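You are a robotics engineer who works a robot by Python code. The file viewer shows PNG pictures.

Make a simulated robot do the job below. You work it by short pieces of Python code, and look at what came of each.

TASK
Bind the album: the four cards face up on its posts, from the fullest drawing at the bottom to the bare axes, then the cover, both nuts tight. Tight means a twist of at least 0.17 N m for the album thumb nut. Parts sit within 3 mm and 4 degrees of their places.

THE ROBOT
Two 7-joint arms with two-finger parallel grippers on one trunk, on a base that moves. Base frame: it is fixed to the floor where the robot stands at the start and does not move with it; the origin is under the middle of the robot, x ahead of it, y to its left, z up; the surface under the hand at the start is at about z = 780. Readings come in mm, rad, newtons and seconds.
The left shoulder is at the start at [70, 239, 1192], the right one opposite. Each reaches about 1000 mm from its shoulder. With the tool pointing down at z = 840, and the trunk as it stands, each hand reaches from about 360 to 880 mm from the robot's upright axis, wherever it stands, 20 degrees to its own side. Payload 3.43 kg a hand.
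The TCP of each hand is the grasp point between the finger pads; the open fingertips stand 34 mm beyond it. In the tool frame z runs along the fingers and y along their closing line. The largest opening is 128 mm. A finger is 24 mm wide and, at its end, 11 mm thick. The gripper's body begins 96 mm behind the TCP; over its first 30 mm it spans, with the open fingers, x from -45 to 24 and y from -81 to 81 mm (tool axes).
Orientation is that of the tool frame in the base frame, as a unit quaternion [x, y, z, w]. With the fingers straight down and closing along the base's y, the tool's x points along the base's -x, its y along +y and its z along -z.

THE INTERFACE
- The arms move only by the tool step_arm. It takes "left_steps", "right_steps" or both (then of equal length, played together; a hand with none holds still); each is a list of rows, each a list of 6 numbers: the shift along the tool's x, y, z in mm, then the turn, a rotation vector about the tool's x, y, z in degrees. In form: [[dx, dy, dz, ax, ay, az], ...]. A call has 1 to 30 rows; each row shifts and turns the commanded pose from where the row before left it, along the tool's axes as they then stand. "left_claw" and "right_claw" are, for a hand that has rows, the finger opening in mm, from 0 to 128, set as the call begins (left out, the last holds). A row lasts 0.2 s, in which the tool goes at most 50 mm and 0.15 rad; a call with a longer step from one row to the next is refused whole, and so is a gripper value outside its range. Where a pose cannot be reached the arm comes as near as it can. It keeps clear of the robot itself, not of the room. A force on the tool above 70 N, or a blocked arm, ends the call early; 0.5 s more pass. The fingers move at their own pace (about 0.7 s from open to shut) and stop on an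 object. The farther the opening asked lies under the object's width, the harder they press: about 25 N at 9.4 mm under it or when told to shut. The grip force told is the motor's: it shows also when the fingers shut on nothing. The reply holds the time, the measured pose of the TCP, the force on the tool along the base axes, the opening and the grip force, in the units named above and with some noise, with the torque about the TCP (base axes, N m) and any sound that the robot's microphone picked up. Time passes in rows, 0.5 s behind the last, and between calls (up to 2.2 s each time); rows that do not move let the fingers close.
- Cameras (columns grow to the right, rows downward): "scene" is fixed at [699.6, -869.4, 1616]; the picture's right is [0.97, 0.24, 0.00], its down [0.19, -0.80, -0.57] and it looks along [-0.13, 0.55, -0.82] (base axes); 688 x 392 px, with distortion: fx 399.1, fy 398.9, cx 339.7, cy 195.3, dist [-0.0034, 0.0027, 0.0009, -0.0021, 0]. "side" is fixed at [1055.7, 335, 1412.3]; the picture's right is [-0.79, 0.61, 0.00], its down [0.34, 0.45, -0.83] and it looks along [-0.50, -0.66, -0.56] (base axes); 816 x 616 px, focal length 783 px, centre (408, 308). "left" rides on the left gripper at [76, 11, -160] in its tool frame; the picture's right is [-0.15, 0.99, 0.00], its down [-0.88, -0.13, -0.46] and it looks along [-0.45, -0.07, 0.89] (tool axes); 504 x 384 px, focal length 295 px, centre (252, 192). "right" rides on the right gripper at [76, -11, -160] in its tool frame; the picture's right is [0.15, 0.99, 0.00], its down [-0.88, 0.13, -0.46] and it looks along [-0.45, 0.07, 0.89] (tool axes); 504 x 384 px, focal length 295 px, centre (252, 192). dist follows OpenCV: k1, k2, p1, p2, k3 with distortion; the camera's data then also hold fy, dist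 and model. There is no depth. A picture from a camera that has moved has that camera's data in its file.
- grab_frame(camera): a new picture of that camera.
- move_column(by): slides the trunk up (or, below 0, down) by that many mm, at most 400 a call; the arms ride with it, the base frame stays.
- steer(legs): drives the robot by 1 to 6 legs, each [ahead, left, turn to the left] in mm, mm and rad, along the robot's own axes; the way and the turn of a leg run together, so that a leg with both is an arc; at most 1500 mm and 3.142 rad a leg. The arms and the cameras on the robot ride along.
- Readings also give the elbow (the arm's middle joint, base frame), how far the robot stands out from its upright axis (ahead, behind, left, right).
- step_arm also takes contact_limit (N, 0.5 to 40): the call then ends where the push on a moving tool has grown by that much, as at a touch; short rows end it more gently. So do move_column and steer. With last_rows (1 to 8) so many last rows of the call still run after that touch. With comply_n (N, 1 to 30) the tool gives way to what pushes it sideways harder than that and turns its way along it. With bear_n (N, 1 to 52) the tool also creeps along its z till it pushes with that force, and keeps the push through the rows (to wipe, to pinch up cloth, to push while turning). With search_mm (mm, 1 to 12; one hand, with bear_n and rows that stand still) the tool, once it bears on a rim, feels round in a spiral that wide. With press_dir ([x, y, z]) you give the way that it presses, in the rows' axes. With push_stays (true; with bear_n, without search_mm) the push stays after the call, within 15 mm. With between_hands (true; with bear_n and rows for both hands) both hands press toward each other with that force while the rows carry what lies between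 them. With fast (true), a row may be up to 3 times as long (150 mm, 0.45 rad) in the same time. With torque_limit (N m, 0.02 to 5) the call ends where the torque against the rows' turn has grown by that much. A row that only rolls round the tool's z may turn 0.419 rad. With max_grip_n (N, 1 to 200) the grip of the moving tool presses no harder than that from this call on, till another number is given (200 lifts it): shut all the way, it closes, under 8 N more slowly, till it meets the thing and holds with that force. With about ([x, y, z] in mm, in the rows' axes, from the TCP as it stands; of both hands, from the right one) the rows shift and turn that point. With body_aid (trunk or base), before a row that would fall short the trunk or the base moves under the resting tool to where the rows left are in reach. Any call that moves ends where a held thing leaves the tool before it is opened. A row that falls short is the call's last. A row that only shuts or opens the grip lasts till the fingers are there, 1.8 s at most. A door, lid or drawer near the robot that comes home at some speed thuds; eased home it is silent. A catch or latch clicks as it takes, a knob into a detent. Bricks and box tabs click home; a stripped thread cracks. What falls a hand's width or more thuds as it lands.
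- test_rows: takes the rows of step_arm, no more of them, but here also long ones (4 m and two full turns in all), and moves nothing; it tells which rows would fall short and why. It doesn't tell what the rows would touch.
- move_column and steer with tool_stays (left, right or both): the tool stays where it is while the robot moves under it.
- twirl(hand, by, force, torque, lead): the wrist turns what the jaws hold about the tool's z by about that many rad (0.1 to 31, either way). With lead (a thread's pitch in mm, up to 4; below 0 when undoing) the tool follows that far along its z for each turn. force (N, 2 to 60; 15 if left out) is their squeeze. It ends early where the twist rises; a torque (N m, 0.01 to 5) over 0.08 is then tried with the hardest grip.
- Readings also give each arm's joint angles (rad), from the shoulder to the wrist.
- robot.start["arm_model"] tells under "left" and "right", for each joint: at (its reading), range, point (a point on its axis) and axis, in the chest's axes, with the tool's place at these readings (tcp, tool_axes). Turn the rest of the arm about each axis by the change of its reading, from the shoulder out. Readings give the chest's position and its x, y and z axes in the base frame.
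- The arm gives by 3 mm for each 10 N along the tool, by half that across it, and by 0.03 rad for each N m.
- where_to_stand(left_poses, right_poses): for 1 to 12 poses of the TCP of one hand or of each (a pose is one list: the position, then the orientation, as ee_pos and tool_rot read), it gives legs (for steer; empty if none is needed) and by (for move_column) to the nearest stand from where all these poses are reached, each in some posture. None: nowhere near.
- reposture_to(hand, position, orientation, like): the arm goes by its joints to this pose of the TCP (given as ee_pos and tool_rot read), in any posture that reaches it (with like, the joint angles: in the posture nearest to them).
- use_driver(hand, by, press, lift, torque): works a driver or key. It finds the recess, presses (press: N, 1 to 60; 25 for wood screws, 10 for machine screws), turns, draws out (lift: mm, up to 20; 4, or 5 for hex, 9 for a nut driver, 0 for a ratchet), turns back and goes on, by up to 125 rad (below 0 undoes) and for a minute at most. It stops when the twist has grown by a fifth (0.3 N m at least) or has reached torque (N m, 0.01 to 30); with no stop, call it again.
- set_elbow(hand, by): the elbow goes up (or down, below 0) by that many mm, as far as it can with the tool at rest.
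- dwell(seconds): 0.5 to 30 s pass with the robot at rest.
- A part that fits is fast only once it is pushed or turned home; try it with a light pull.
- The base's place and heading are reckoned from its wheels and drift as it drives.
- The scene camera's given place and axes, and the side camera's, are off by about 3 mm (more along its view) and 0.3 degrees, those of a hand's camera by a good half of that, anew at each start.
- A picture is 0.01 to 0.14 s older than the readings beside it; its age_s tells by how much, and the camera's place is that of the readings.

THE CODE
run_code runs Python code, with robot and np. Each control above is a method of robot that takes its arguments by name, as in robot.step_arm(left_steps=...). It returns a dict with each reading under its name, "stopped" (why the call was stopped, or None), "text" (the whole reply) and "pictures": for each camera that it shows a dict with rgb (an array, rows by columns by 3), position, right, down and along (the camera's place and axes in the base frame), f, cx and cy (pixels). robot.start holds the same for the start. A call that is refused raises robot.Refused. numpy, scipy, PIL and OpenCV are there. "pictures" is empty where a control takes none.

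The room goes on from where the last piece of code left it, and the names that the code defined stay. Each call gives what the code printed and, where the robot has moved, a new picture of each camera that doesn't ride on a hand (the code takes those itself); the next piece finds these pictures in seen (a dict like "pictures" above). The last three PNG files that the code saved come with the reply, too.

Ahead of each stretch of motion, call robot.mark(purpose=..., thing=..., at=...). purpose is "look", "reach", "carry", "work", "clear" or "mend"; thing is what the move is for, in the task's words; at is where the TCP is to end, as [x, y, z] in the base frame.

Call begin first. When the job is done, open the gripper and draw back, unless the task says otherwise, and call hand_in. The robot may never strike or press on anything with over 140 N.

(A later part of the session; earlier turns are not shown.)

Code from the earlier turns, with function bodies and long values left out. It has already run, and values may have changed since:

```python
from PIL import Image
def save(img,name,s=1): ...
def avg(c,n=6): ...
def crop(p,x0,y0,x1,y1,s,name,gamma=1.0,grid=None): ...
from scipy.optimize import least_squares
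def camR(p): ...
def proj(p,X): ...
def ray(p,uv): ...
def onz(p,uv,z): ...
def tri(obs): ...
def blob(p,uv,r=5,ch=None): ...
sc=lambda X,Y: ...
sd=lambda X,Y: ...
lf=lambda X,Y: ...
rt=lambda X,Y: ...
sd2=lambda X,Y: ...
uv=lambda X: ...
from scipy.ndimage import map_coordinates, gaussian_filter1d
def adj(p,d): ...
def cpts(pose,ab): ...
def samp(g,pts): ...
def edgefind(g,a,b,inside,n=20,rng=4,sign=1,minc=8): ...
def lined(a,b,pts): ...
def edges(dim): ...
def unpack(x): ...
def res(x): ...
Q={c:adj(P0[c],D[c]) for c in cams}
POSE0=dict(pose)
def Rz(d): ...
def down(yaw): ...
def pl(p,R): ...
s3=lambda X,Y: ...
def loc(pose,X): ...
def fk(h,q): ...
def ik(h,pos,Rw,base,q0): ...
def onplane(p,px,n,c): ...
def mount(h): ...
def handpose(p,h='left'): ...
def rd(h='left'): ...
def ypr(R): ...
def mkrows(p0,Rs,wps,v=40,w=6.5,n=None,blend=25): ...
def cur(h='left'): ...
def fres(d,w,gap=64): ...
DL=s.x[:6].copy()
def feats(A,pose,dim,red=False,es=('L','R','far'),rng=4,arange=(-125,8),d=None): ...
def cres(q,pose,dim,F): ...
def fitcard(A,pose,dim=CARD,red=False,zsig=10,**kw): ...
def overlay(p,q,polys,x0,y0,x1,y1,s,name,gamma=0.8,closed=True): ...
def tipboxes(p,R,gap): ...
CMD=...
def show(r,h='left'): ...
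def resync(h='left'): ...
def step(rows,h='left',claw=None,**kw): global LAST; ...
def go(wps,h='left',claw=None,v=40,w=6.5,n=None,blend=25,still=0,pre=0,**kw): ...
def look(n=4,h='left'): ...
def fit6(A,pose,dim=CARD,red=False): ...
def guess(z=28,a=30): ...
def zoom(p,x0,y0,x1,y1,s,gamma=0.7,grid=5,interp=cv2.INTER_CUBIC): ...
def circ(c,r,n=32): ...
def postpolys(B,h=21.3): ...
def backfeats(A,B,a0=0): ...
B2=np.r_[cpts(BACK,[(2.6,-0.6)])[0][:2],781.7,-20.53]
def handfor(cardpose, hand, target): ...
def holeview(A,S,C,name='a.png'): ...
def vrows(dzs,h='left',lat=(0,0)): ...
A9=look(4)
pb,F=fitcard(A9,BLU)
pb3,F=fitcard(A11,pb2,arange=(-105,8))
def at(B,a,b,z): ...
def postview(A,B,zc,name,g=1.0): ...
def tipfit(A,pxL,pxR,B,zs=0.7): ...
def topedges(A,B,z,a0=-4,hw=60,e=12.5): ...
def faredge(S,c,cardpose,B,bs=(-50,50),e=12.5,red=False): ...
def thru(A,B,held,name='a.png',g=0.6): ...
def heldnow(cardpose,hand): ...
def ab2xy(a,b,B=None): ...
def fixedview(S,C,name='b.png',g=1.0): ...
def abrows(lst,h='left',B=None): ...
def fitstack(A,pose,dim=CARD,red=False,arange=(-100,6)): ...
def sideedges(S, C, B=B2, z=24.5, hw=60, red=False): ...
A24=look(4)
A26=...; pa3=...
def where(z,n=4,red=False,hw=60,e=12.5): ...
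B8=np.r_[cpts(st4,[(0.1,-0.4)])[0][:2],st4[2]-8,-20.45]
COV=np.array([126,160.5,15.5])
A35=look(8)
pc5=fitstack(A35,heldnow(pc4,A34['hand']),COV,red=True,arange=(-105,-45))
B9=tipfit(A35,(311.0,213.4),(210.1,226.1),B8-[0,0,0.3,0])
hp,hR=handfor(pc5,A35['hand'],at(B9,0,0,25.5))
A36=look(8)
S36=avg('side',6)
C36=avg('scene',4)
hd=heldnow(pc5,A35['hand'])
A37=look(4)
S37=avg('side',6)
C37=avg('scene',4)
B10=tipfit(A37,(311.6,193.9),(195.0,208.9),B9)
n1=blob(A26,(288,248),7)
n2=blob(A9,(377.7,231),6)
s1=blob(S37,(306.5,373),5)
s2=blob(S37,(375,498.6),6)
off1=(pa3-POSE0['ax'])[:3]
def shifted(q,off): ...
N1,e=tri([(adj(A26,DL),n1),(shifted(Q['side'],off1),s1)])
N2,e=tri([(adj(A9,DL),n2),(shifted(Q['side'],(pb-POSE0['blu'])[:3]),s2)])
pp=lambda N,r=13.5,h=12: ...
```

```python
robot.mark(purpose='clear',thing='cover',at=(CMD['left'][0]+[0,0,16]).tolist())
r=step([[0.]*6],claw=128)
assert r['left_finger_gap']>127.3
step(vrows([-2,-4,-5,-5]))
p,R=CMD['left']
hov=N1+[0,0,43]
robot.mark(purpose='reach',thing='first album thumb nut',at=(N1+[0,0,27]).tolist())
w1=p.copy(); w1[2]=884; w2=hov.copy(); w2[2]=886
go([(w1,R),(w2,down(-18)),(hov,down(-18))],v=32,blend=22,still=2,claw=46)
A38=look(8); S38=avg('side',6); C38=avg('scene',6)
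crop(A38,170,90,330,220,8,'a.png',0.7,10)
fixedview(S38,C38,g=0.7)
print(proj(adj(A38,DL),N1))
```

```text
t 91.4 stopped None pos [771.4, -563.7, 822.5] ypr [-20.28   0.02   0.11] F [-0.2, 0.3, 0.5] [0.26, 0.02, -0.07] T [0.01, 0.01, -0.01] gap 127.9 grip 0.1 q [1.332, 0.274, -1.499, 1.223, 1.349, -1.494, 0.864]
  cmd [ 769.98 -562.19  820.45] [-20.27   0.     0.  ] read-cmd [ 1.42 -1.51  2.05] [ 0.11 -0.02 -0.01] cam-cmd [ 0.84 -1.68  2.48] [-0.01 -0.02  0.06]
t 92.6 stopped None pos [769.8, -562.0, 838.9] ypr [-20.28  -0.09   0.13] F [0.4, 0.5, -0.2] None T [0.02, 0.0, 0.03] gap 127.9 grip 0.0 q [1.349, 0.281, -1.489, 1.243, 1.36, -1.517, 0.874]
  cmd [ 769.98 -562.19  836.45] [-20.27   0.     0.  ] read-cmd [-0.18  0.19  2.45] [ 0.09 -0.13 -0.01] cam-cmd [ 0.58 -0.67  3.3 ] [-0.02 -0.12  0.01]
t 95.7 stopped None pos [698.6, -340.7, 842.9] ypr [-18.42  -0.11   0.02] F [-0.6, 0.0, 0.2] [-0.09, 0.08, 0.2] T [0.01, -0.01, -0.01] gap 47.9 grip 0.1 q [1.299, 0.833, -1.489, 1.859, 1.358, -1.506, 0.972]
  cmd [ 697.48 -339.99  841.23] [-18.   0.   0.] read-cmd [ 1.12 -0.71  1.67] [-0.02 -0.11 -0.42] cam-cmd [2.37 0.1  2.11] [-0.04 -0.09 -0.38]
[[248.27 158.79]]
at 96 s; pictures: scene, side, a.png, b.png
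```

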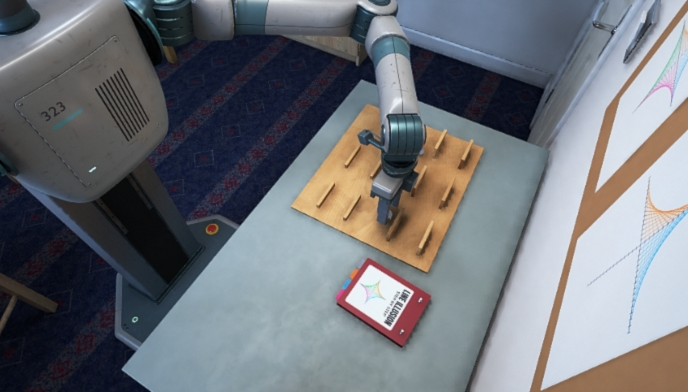

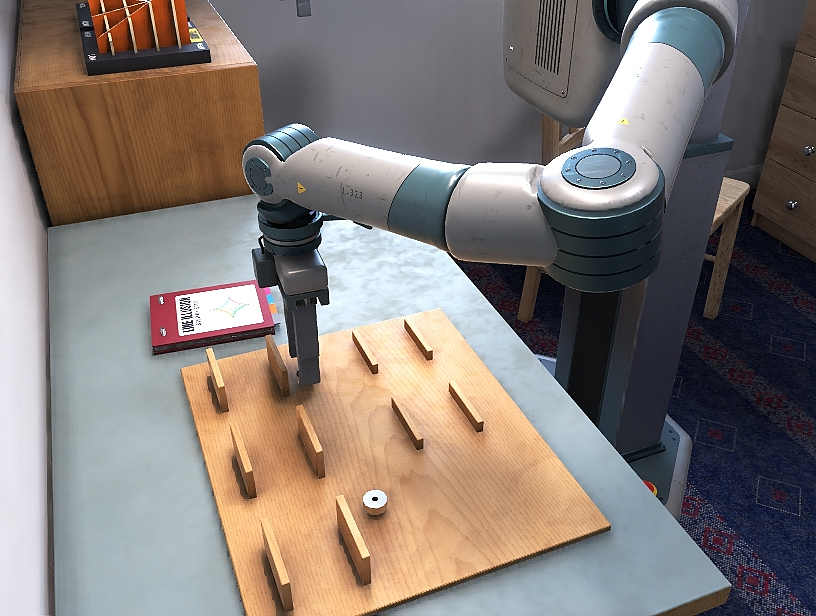

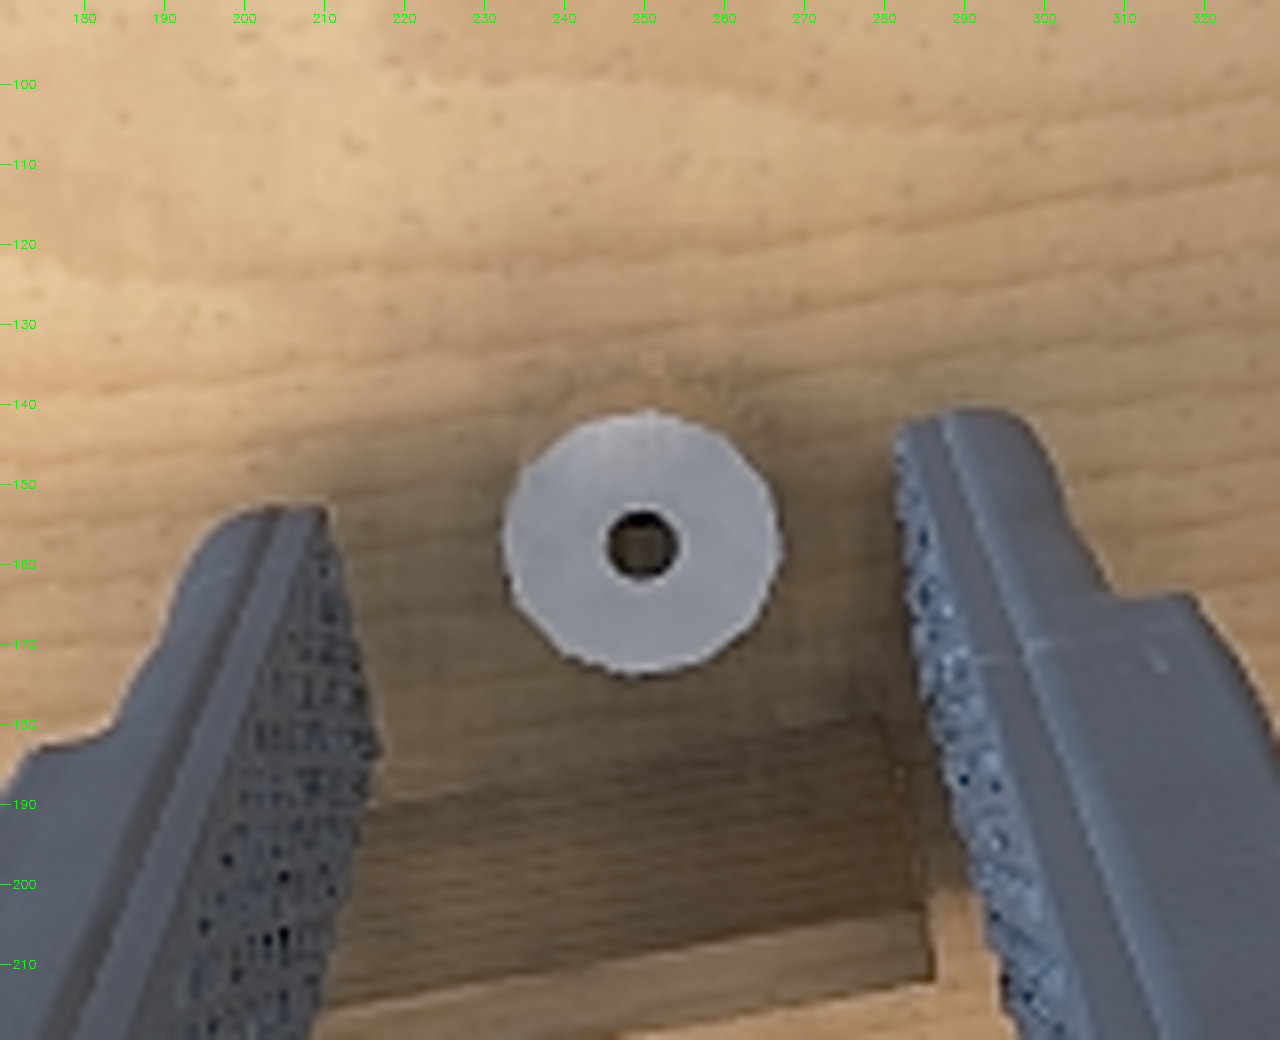

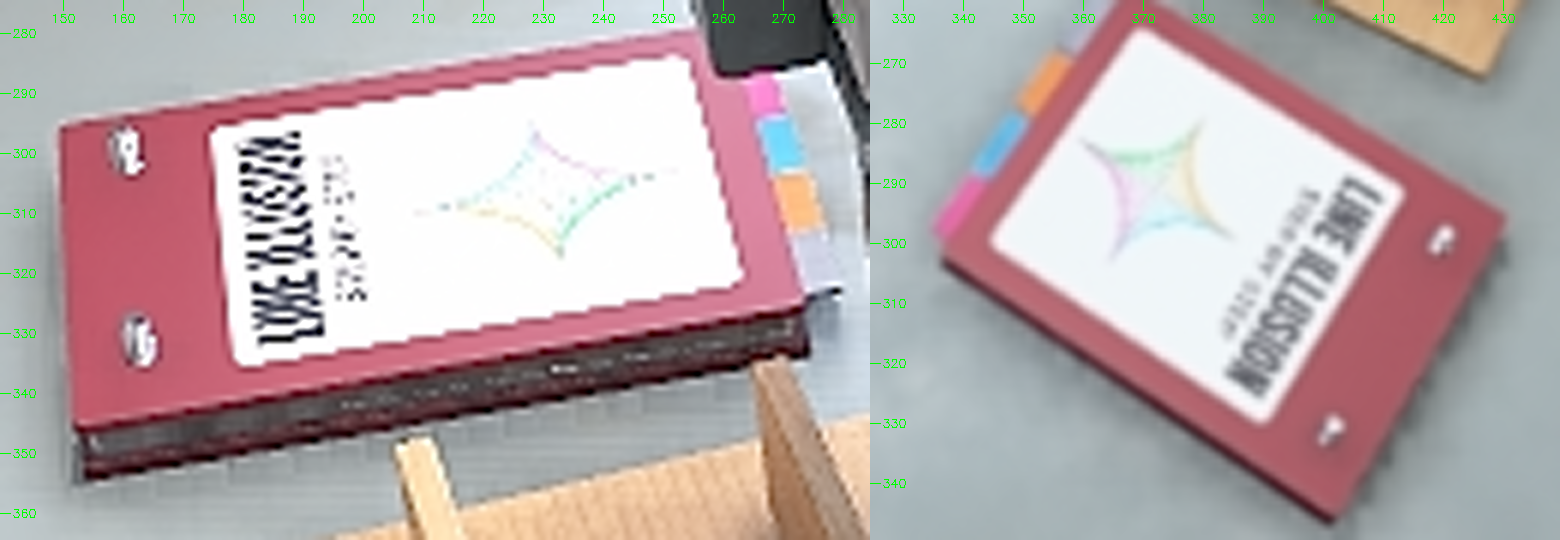

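```python
def nutedge(A,c0,ch=2,sign=1,angs=None,r0=12,rng=4,minc=3,g=None):
    q=adj(A,DL); g=A['rgb'][:,:,ch] if g is None else g; cpx=proj(q,c0)[0]; pts=[]; s=np.arange(-rng,rng+.01,0.1)
    R=A['hand'][1]
    for t in (np.radians(np.arange(0,360,6)) if angs is None else np.radians(angs)):
        d=R.apply([np.cos(t),np.sin(t),0]); d[2]=0
        e=proj(q,c0+r0*d)[0]; nn=(e-cpx)/np.linalg.norm(e-cpx)
        d=-sign*gaussian_filter1d(samp(g,e+s[:,None]*nn),6,order=1,mode='nearest')*10; i=np.argmax(d)
        if d[i]>minc and 2<i<len(s)-3: pts.append(e+s[i]*nn)
    return np.array(pts)
def nutfit(A,c0,**kw):
    q=adj(A,DL); c=np.array(c0,float)
    for it in range(2):
        pts=nutedge(A,c,**kw); X=np.array([onz(q,p,c[2]) for p in pts])
        s=least_squares(lambda y:np.linalg.norm(X[:,:2]-y[:2],axis=1)-y[2],np.r_[c[:2],12],loss='soft_l1',f_scale=0.2); c[:2]=s.x[:2]
    return c,s.x[2],len(pts),s.fun.std()
def tool(X,A=None):
    p,R=CMD['left'] if A is None else A['hand']; return R.inv().apply(np.array(X)-p)
for A,nm in [(A24,'A24'),(A26,'A26'),(A38,'A38')]:
    for z in (796,798,800): 
        c,rr,n,sd_=nutfit(A,np.r_[onz(adj(A,DL),proj(adj(A,DL),N1)[0],z)]); print(nm,z,c,round(rr,2),n,round(sd_,2))
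q=adj(A38,DL)
for z in (822,824,826): print(z,[uv(onz(q,px,z)) for px in [(285.2,202.6),(286.3,211.9),(211,214.2)]],[uv(onz(adj(A24,DL),px,z-38)) for px in [(308.5,247.6),(222.5,258.3)]])
c,rr,n,sd_=nutfit(A38,N1)
overlay(A38,q,[circ(c,12),circ(c,3.1),circ(c-[0,0,11],12)],225,125,275,180,16,'a.png',1.0)
crop(A26,262,218,314,266,16,'b.png',1.0,5)
```

```text
A24 796 [ 698.94 -339.92  796.  ] 12.34 60 0.18
A24 798 [ 697.52 -339.6   798.  ] 12.22 60 0.18
A24 800 [ 696.09 -339.3   800.  ] 12.11 60 0.18
A26 796 [ 699.69 -340.75  796.  ] 12.41 60 0.19
A26 798 [ 698.12 -340.4   798.  ] 12.28 60 0.2
A26 800 [ 696.57 -340.07  800.  ] 12.15 60 0.19
A38 796 [ 698.02 -339.14  796.  ] 12.37 60 0.15
A38 798 [ 697.35 -338.8   798.  ] 12.25 60 0.14
A38 800 [ 696.68 -338.46  800.  ] 12.13 60 0.14
822 [array([ 789.3, -123.7,  822. ]), array([ 796.8, -124. ,  822. ]), array([ 788.5, -175.2,  822. ])] [array([ 789.4, -123.3,  784. ]), array([ 790. , -203.9,  784. ])]
824 [array([ 788.2, -123.7,  824. ]), array([ 795.5, -124. ,  824. ]), array([ 787.4, -174.6,  824. ])] [array([ 787.8, -123.6,  786. ]), array([ 788.4, -203.4,  786. ])]
826 [array([ 787. , -123.8,  826. ]), array([ 794.3, -124. ,  826. ]), array([ 786.2, -174.1,  826. ])] [array([ 786.2, -123.8,  788. ]), array([ 786.8, -202.9,  788. ])]
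at 96 s; pictures: a.png, b.png
```

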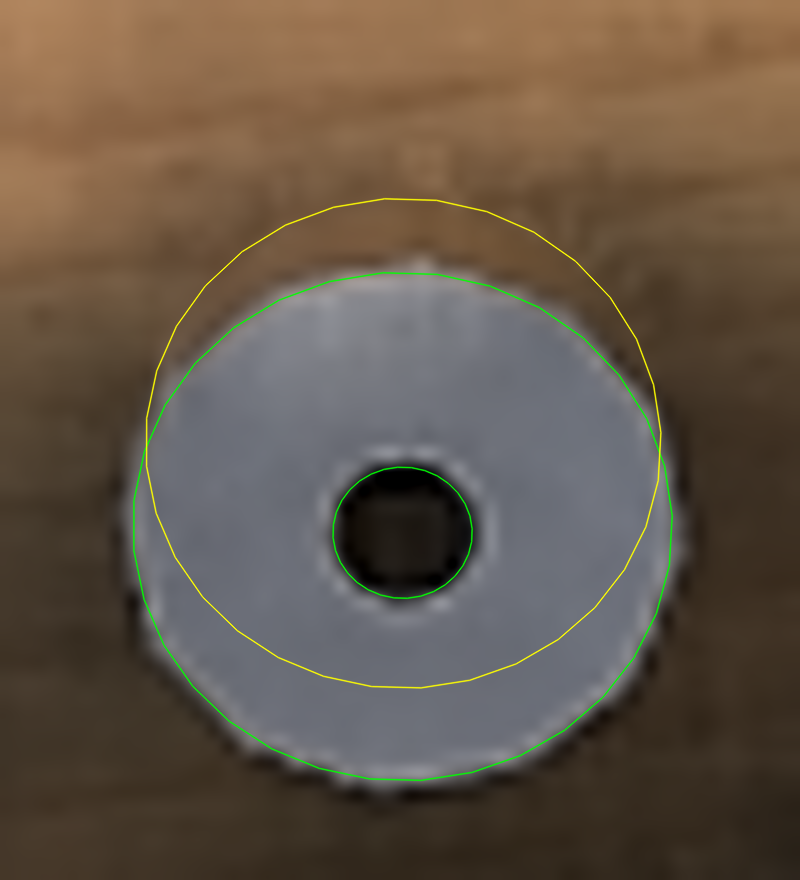

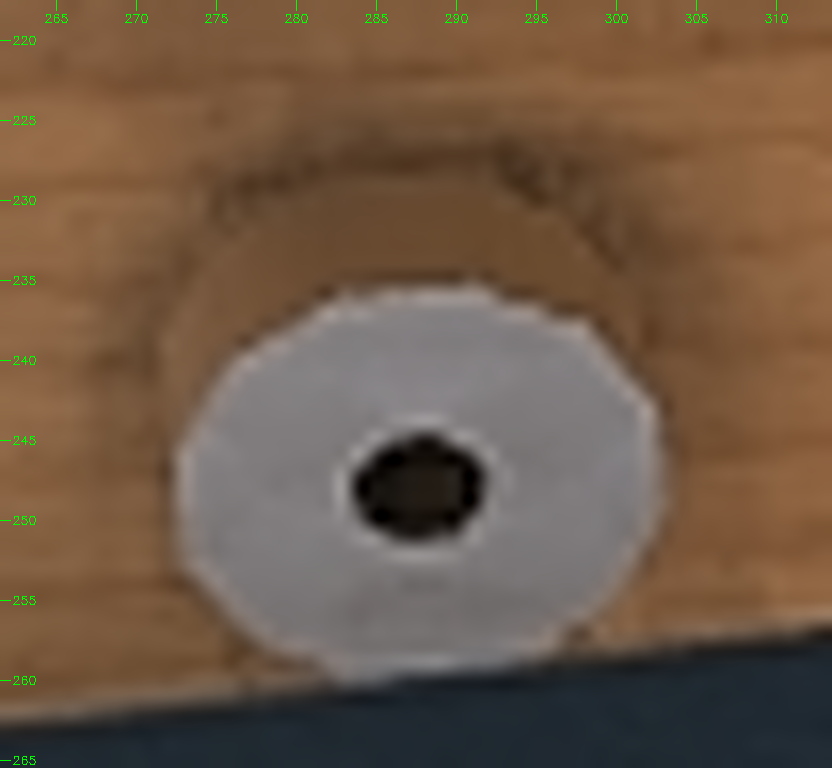

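```python
def phase(A,c,**kw):
    q=adj(A,DL); pts=nutedge(A,c,angs=np.arange(0,360,2),**kw); X=np.array([onz(q,p,c[2]) for p in pts])-c
    t=np.arctan2(X[:,1],X[:,0]); r_=np.hypot(X[:,0],X[:,1]); r_-=r_.mean(); out={}
    for k in (8,10,12,14,16,18,20):
        z=2*np.mean(r_*np.exp(1j*k*t)); out[k]=(round(abs(z),3),round(np.degrees(np.angle(-z))/k,1))
    return out
c,rr,n,sd_=nutfit(A38,np.r_[N1[:2],798.3]); ph=phase(A38,c); print(c,ph)
k=max(ph,key=lambda k:ph[k][0]); per=360/k
yaw=-18+((ph[k][1]-90+18+per/2)%per-per/2); print(k,yaw)
go([(c+[0,0,27.3],down(yaw))],v=7,w=5,still=1)
A39=look(6); c2,rr,n,sd_=nutfit(A39,c); print(c2,rr,n,sd_,tool(c2),phase(A39,c2)[k])
crop(A39,170,90,330,220,8,'a.png',0.7,10)
```

```text
[ 697.26 -338.75  798.3 ] {8: (np.float64(0.032), np.float64(14.4)), 10: (np.float64(0.011), np.float64(-5.6)), 12: (np.float64(0.135), np.float64(14.1)), 14: (np.float64(0.022), np.float64(-0.5)), 16: (np.float64(0.038), np.float64(-6.5)), 18: (np.float64(0.023), np.float64(-2.9)), 20: (np.float64(0.012), np.float64(-0.6))}
12 -15.900000000000006
t 97.3 stopped None pos [697.8, -337.9, 826.7] ypr [-16.21  -0.05  -0.34] F [0.3, -0.4, -0.2] None T [0.02, 0.03, -0.02] gap 47.9 grip 0.0 q [1.271, 0.834, -1.491, 1.847, 1.337, -1.482, 0.998]
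  cmd [ 697.26 -338.75  825.6 ] [-15.9   0.    0. ] read-cmd [0.54 0.85 1.1 ] [-0.34  0.05 -0.31] cam-cmd [ 1.24 -1.61  2.78] [-0.37  0.02 -0.45]
[ 697.17 -338.68  798.3 ] 12.224418877883975 60 0.15762004220808393 [ 0.1   0.04 27.3 ] (np.float64(0.167), np.float64(13.7))
at 97 s; pictures: scene, side, a.png
```

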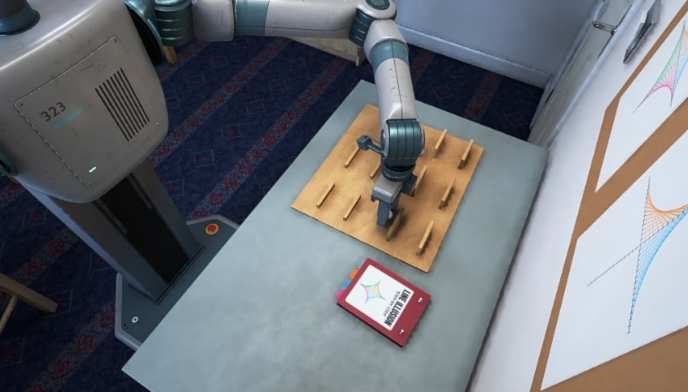

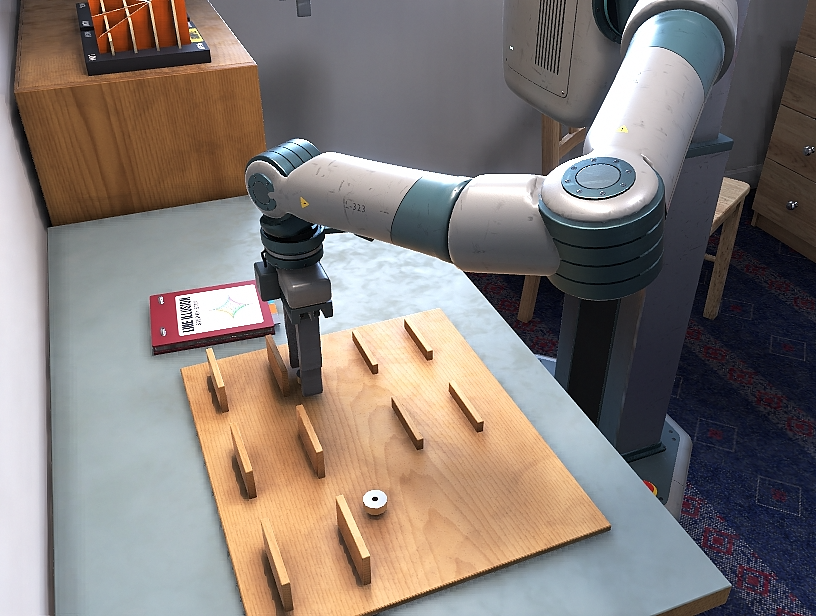

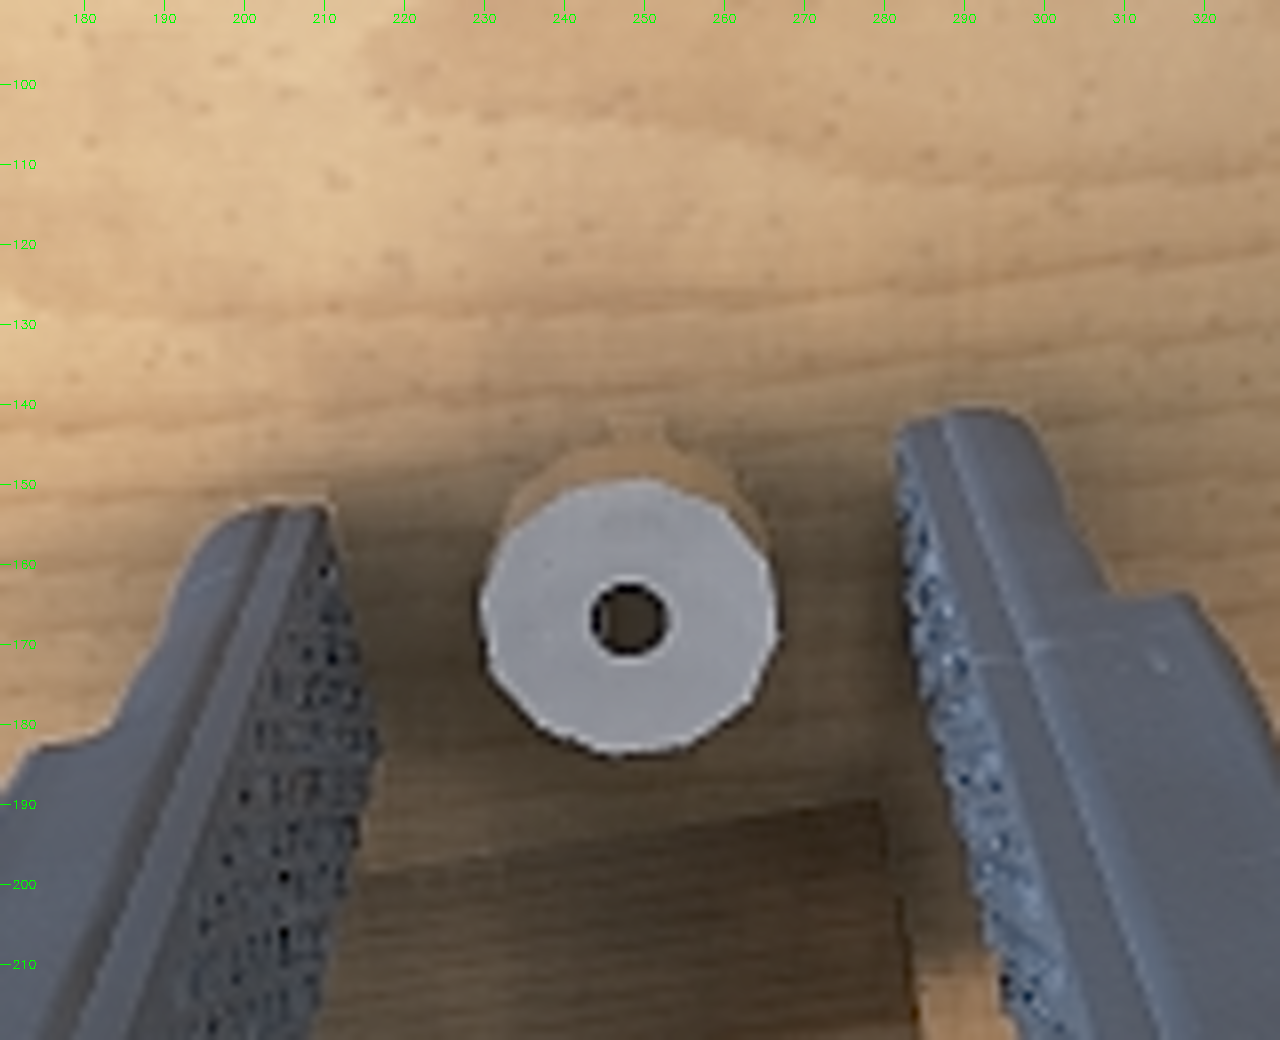

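```python
r=step([[0.]*6],claw=0,max_grip_n=20)
ANG=np.r_[np.arange(-55,56,5),np.arange(125,236,5)]
A40=look(6); c3,rr,n,sd_=nutfit(A40,c2,angs=ANG); NT=tool(c3); print(c3,rr,n,sd_,NT)
assert 21<r['left_finger_gap']<26
BA=np.array([790.6,-570,779.9,-20.4])
via=cpts(BA,[(-28,-40,21+5+39.3)])[0]; vR=down(BA[3])
robot.mark(purpose='carry',thing='first album thumb nut',at=cpts(BA,[(0,-40,21+38)])[0].tolist())
p,R=CMD['left']
w1=p.copy(); w1[2]=884
w2=via.copy(); w2[2]=880
wps=[(w1,R),(w2,vR),(via,vR)]
print(robot.test_rows(left_steps=mkrows(p,R,wps+[(cpts(BA,[(0,-40,48)])[0],vR)]))['text'])
go(wps,v=34,blend=22,still=2)
A41=look(8); S41=avg('side',6); C41=avg('scene',4)
crop(A41,190,130,400,240,7,'a.png',0.7,10)
postview(A41,BA,11,'b.png',0.7)
fixedview(S41,C41,'c.png',0.7)
```

```text
t 98.4 stopped None pos [697.1, -338.8, 828.3] ypr [-16.33  -0.45   0.07] F [0.9, 0.6, 0.0] [0.06, 0.11, -0.38] T [-0.02, -0.02, 0.03] gap 24.2 grip 18.8 q [1.272, 0.833, -1.492, 1.854, 1.33, -1.485, 1.007]
  cmd [ 697.26 -338.75  825.6 ] [-15.9   0.    0. ] read-cmd [-0.16 -0.05  2.7 ] [-0.06 -0.45 -0.43] cam-cmd [ 0.67 -0.92  2.  ] [ 0.04 -0.42 -0.48]
[ 697.22 -338.75  798.3 ] 12.17011545577101 46 0.2711883529819267 [ 0.04 -0.01 27.3 ]
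every row is in reach
t 101.7 stopped None pos [750.6, -598.3, 846.8] ypr [-20.62  -0.23   0.04] F [-0.3, -0.4, -0.4] [0.04, -0.36, 0.25] T [-0.02, -0.01, 0.0] gap 24.2 grip 18.9 q [1.368, 0.218, -1.508, 1.243, 1.37, -1.518, 0.93]
  cmd [ 750.41 -597.73  845.2 ] [-20.4   0.    0. ] read-cmd [ 0.19 -0.57  1.6 ] [-0.04 -0.23 -0.22] cam-cmd [-0.33 -0.74  1.58] [-0.04 -0.38 -0.34]
tips predicted L,R [[360.56322598199984, 178.37379882934474], [253.84476025661996, 192.4778632013184]]
at 102 s; pictures: scene, side, a.png, b.png, c.png
```

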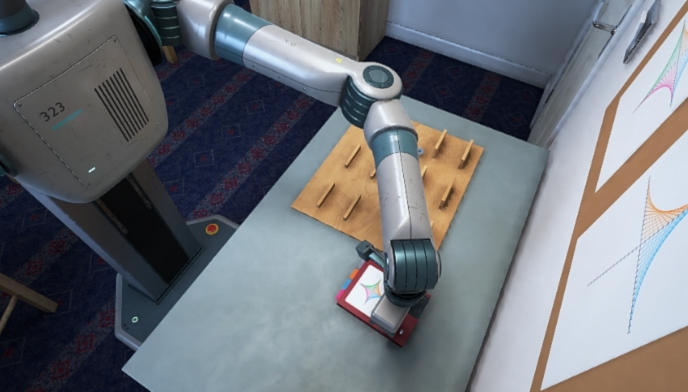

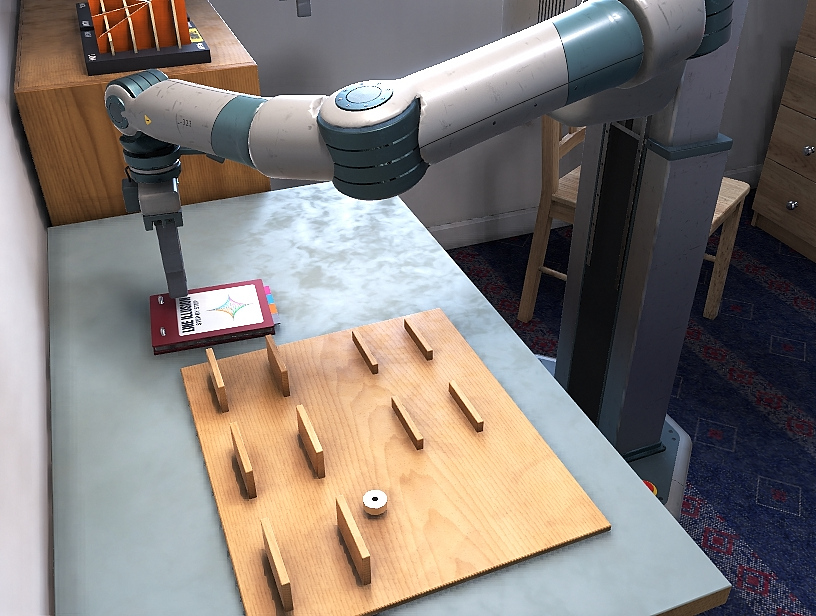

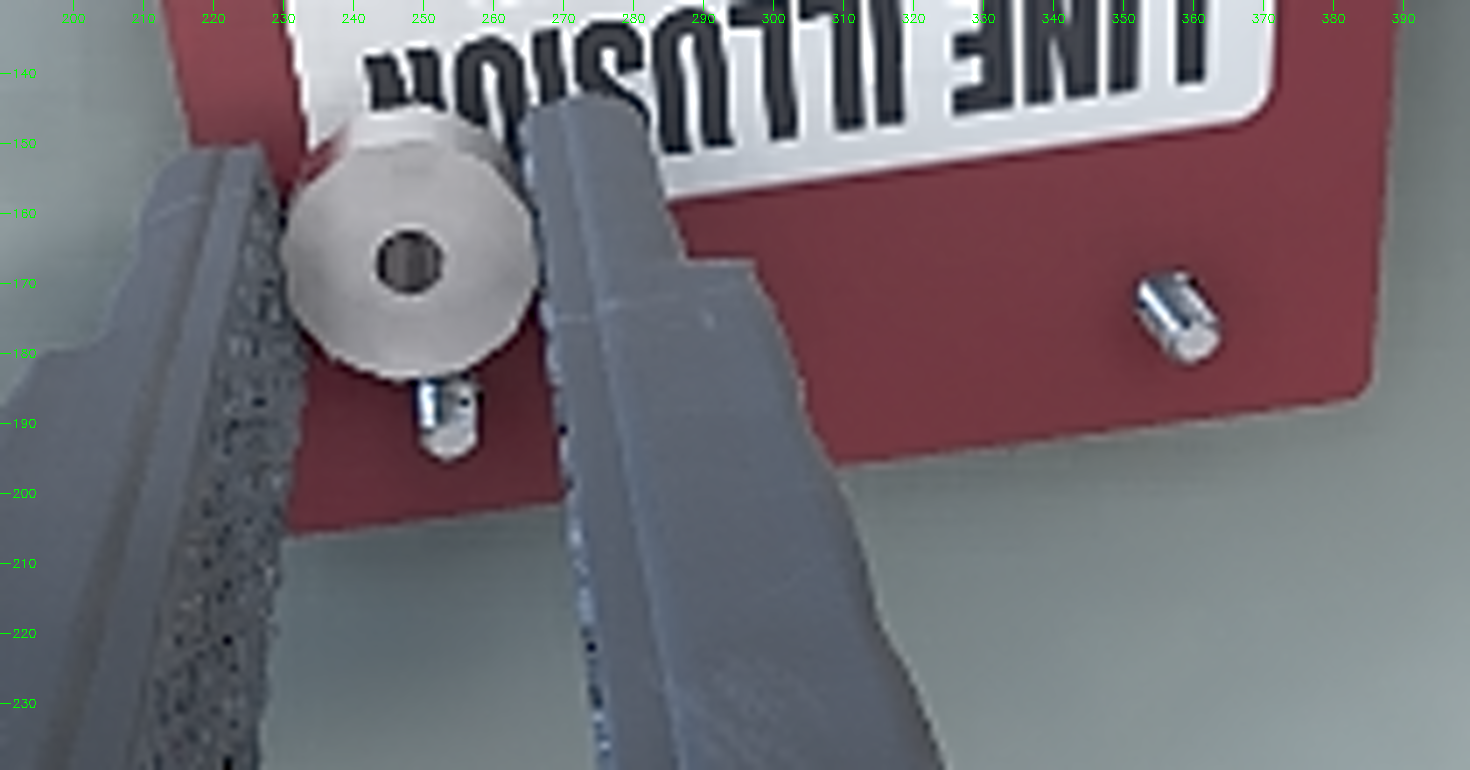

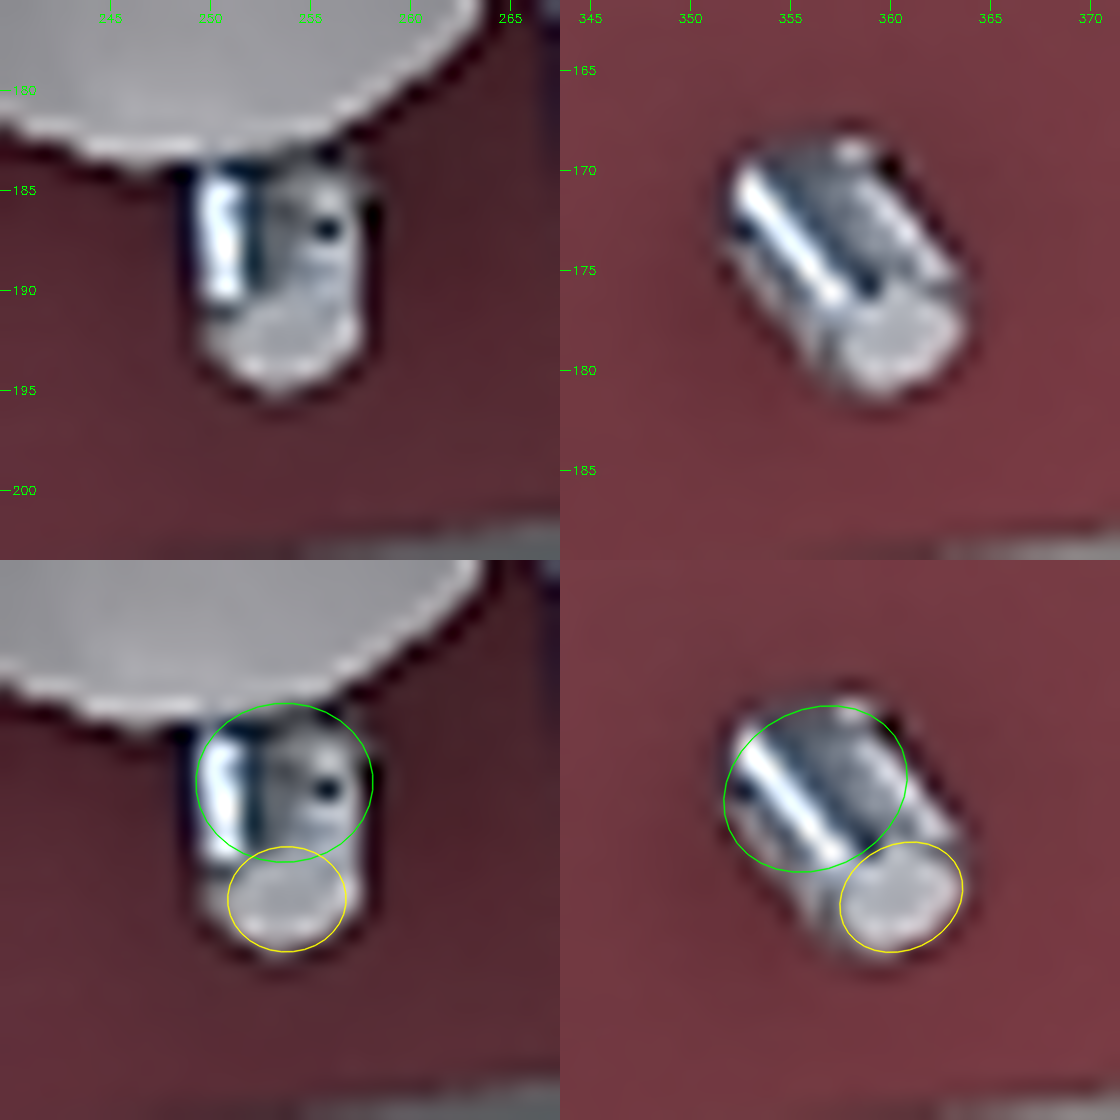

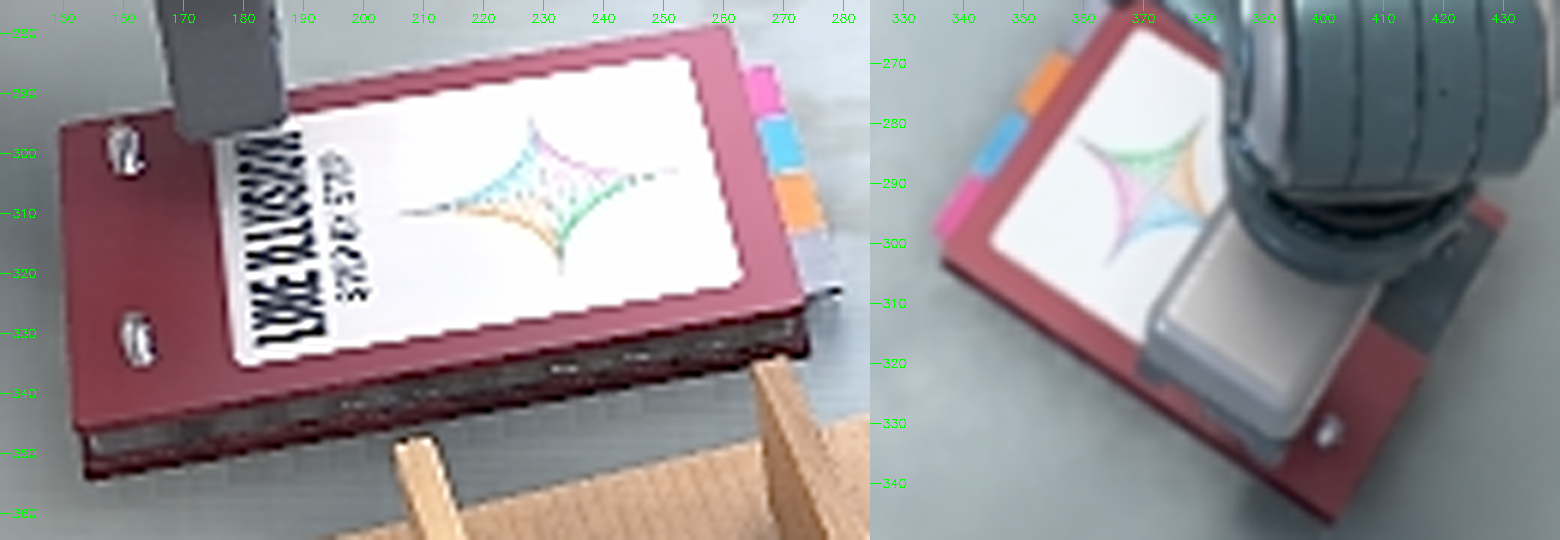

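```python
BA1=tipfit(A41,(360.3,178.6),(253.7,192.4),BA); print(BA1,loc(BA,BA1[:3]))
def coverfit(A,B,segs,zs=0.6):
    q=adj(A,DL); im=A['rgb']; g=im[:,:,0]+im[:,:,2]-2*im[:,:,1]; pose=at(B,0,0,11); z0=pose[2]
    for rng in(5,3):
        F=[]; ins=proj(q,cpts(pose,[(-60,0)]))[0]
        for e,lo,hi in segs:
            ab={'L':[(lo,63),(hi,63)],'R':[(lo,-63),(hi,-63)],'far':[(15.5,lo),(15.5,hi)]}[e]
            a,b=proj(q,cpts(pose,ab)); pts=edgefind(g,a,b,ins,n=max(5,int(abs(hi-lo)/3)),rng=rng,minc=3)
            if len(pts): F.append((e,pts))
        s=least_squares(lambda y:np.r_[cres(q,y,COV,(F,[])),(y[2]-z0)/zs],pose,loss='soft_l1',f_scale=0.7); pose=s.x
    print('   cover fit',[(e,len(p)) for e,p in F],s.fun.std().round(2))
    return pose-[0,0,11,0]
SEGR=[('L',-90,8),('R',-90,-28),('far',-50,-36),('far',5,56)]
CF1=coverfit(A41,BA1,[('L',-90,8),('R',-110,-50),('far',-52,-34),('far',5,56)],3); print(CF1,loc(BA1,CF1[:3]))
tgt=cpts(BA1,[(-0.2,-40,21+2+39.3)])[0]
go([(tgt+[0,0,2],vR),(tgt,vR)],v=10,blend=2,still=2)
A42=look(8); S42=avg('side',6)
CF2=coverfit(A42,BA1,SEGR,3); print(CF2,loc(BA1,CF2[:3]))
crop(A42,190,110,400,220,7,'a.png',0.7,10)
postview(A42,BA1,11,'b.png',0.7)
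```

```text
[ 790.65 -570.16  779.78  -20.52] [ 0.11 -0.13 -0.12]
   cover fit [('L', 32), ('R', 20), ('far', 6), ('far', 17)] 0.13
[ 790.02 -569.82  780.05  -20.57] [-0.71  0.09  0.28]
t 103.2 stopped None pos [776.1, -607.6, 844.1] ypr [-20.62  -0.23   0.04] F [-0.1, 0.9, -0.2] [-0.17, -0.11, -0.12] T [-0.02, 0.02, 0.03] gap 24.2 grip 18.5 q [1.37, 0.164, -1.499, 1.091, 1.37, -1.508, 0.834]
  cmd [ 776.45 -607.55  842.08] [-20.4   0.    0. ] read-cmd [-0.35 -0.05  2.02] [-0.04 -0.23 -0.22] cam-cmd [ 0.13 -0.66  1.97] [ 0.02 -0.31 -0.19]
   cover fit [('L', 28), ('R', 20), ('far', 17)] 0.1
[ 789.98 -569.73  780.34  -20.59] [-0.78  0.16  0.57]
tips predicted L,R [[362.8371998725158, 144.15173467958994], [248.29337966722332, 159.909400944992]]
at 103 s; pictures: scene, side, a.png, b.png
```

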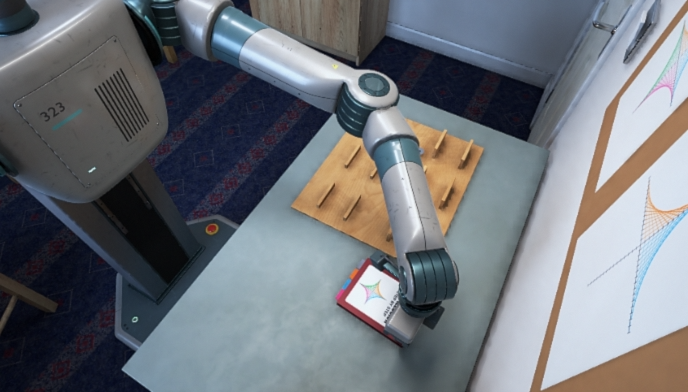

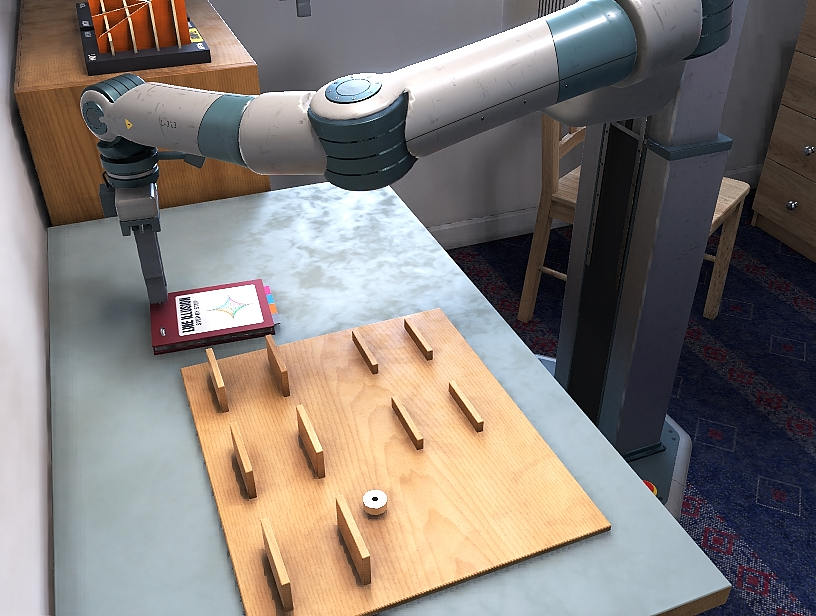

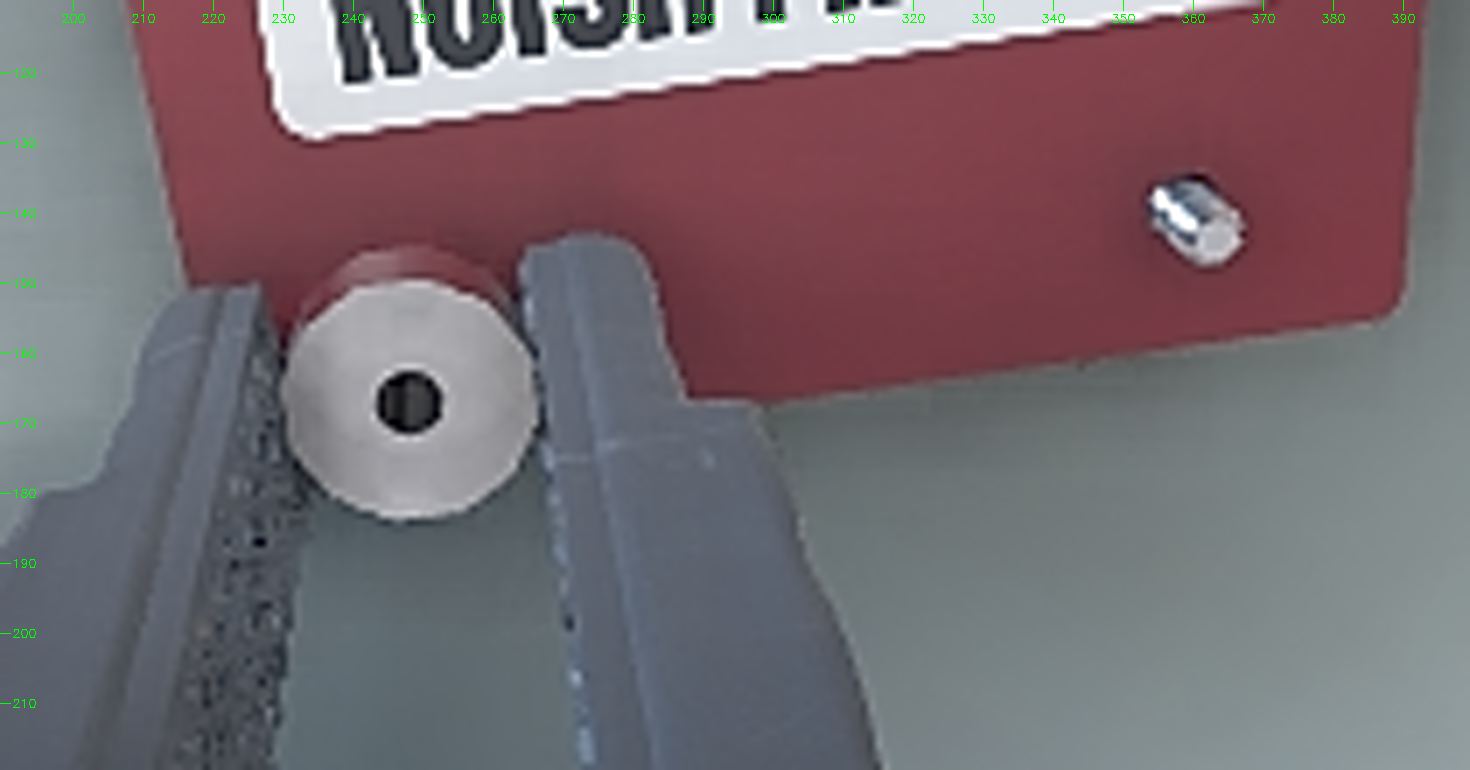

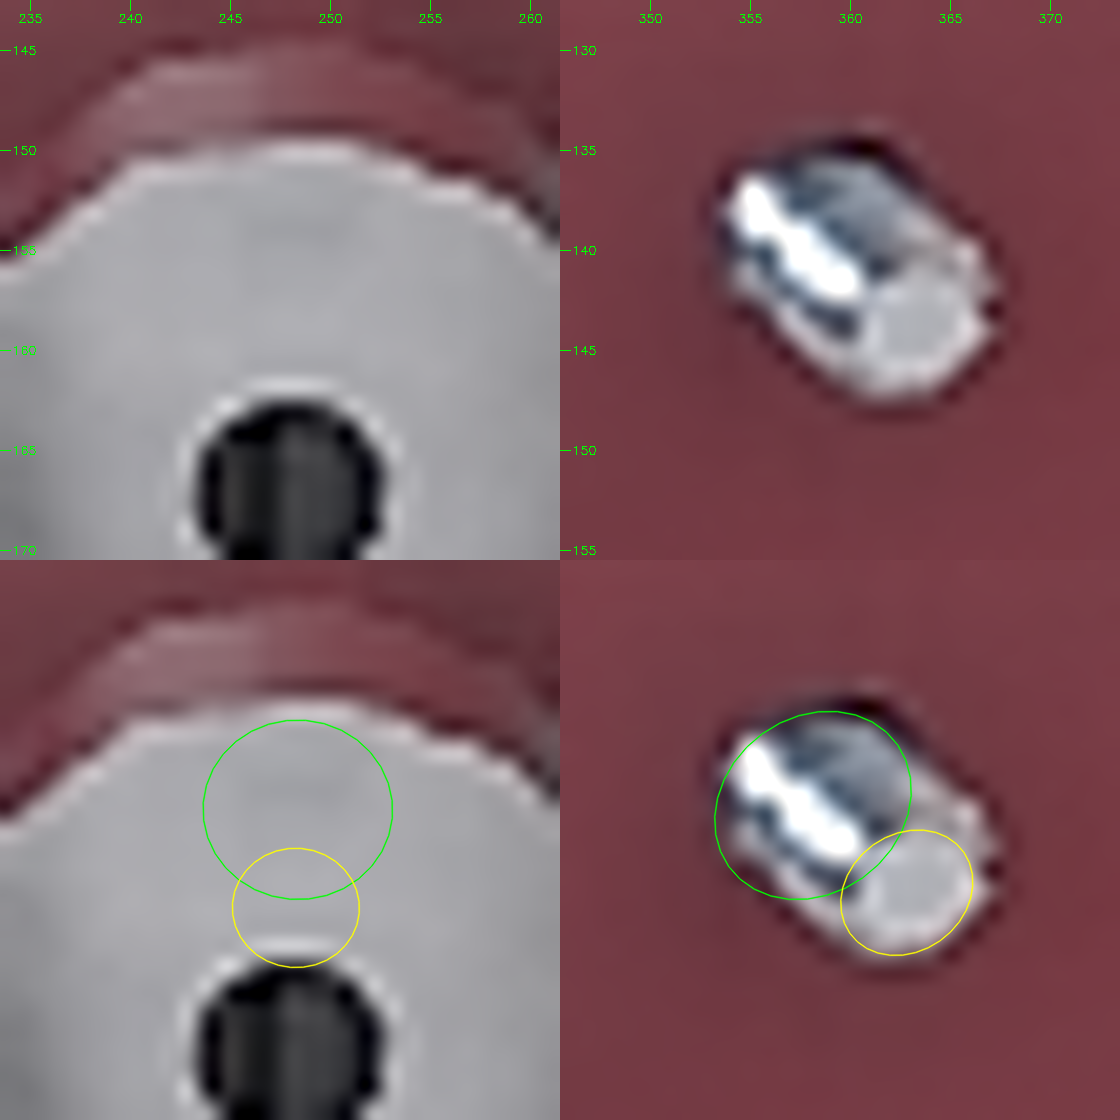

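```python
r=step(vrows([0.8]*10),contact_limit=3)
def nutstate(segs=None,sg=-1,n=4):
    A=look(n); CF=coverfit(A,BA1,SEGR if segs is None else segs,3); c,rr,k,sd_=nutfit(A,CMD['left'][0]+CMD['left'][1].apply(NT),angs=ANG)
    print('TCP over cover holes',loc(CF,CMD['left'][0])-[0,40*sg,0],'album yaw',CF[3].round(2),'nut in tool',tool(c),round(rr,2)); return A
A43=nutstate()
crop(A43,190,110,400,220,7,'a.png',0.7,10)
```

```text
t 105.8 stopped stopped in row 10 (left hand): the force on the tool changed by as much as was asked; the commanded pose now lies on the row's line, as far along as the tool got pos [776.0, -607.8, 838.9] ypr [-20.62  -0.23   0.04] F [-0.7, -0.2, 1.2] None T [-0.02, 0.04, 0.02] gap 24.2 grip 18.6 q [1.363, 0.161, -1.497, 1.082, 1.367, -1.503, 0.831]
   stopped in row 10 (left hand) the force on the tool changed by as much as was asked; the commanded pose now lies on the row's line, as far along as the tool got
  cmd [ 776.37 -607.96  839.38] [-20.57  -0.25   0.01] read-cmd [-0.37  0.16 -0.48] [ 0.03  0.02 -0.05] cam-cmd [ 0.85 -0.37  1.12] [-0.05 -0.03  0.07]
   cover fit [('L', 28), ('R', 20), ('far', 17)] 0.11
TCP over cover holes [-0.31 -0.43 57.52] album yaw -20.86 nut in tool [ 0.1  -0.02 27.3 ] 12.2
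at 106 s; pictures: scene, side, a.png
```

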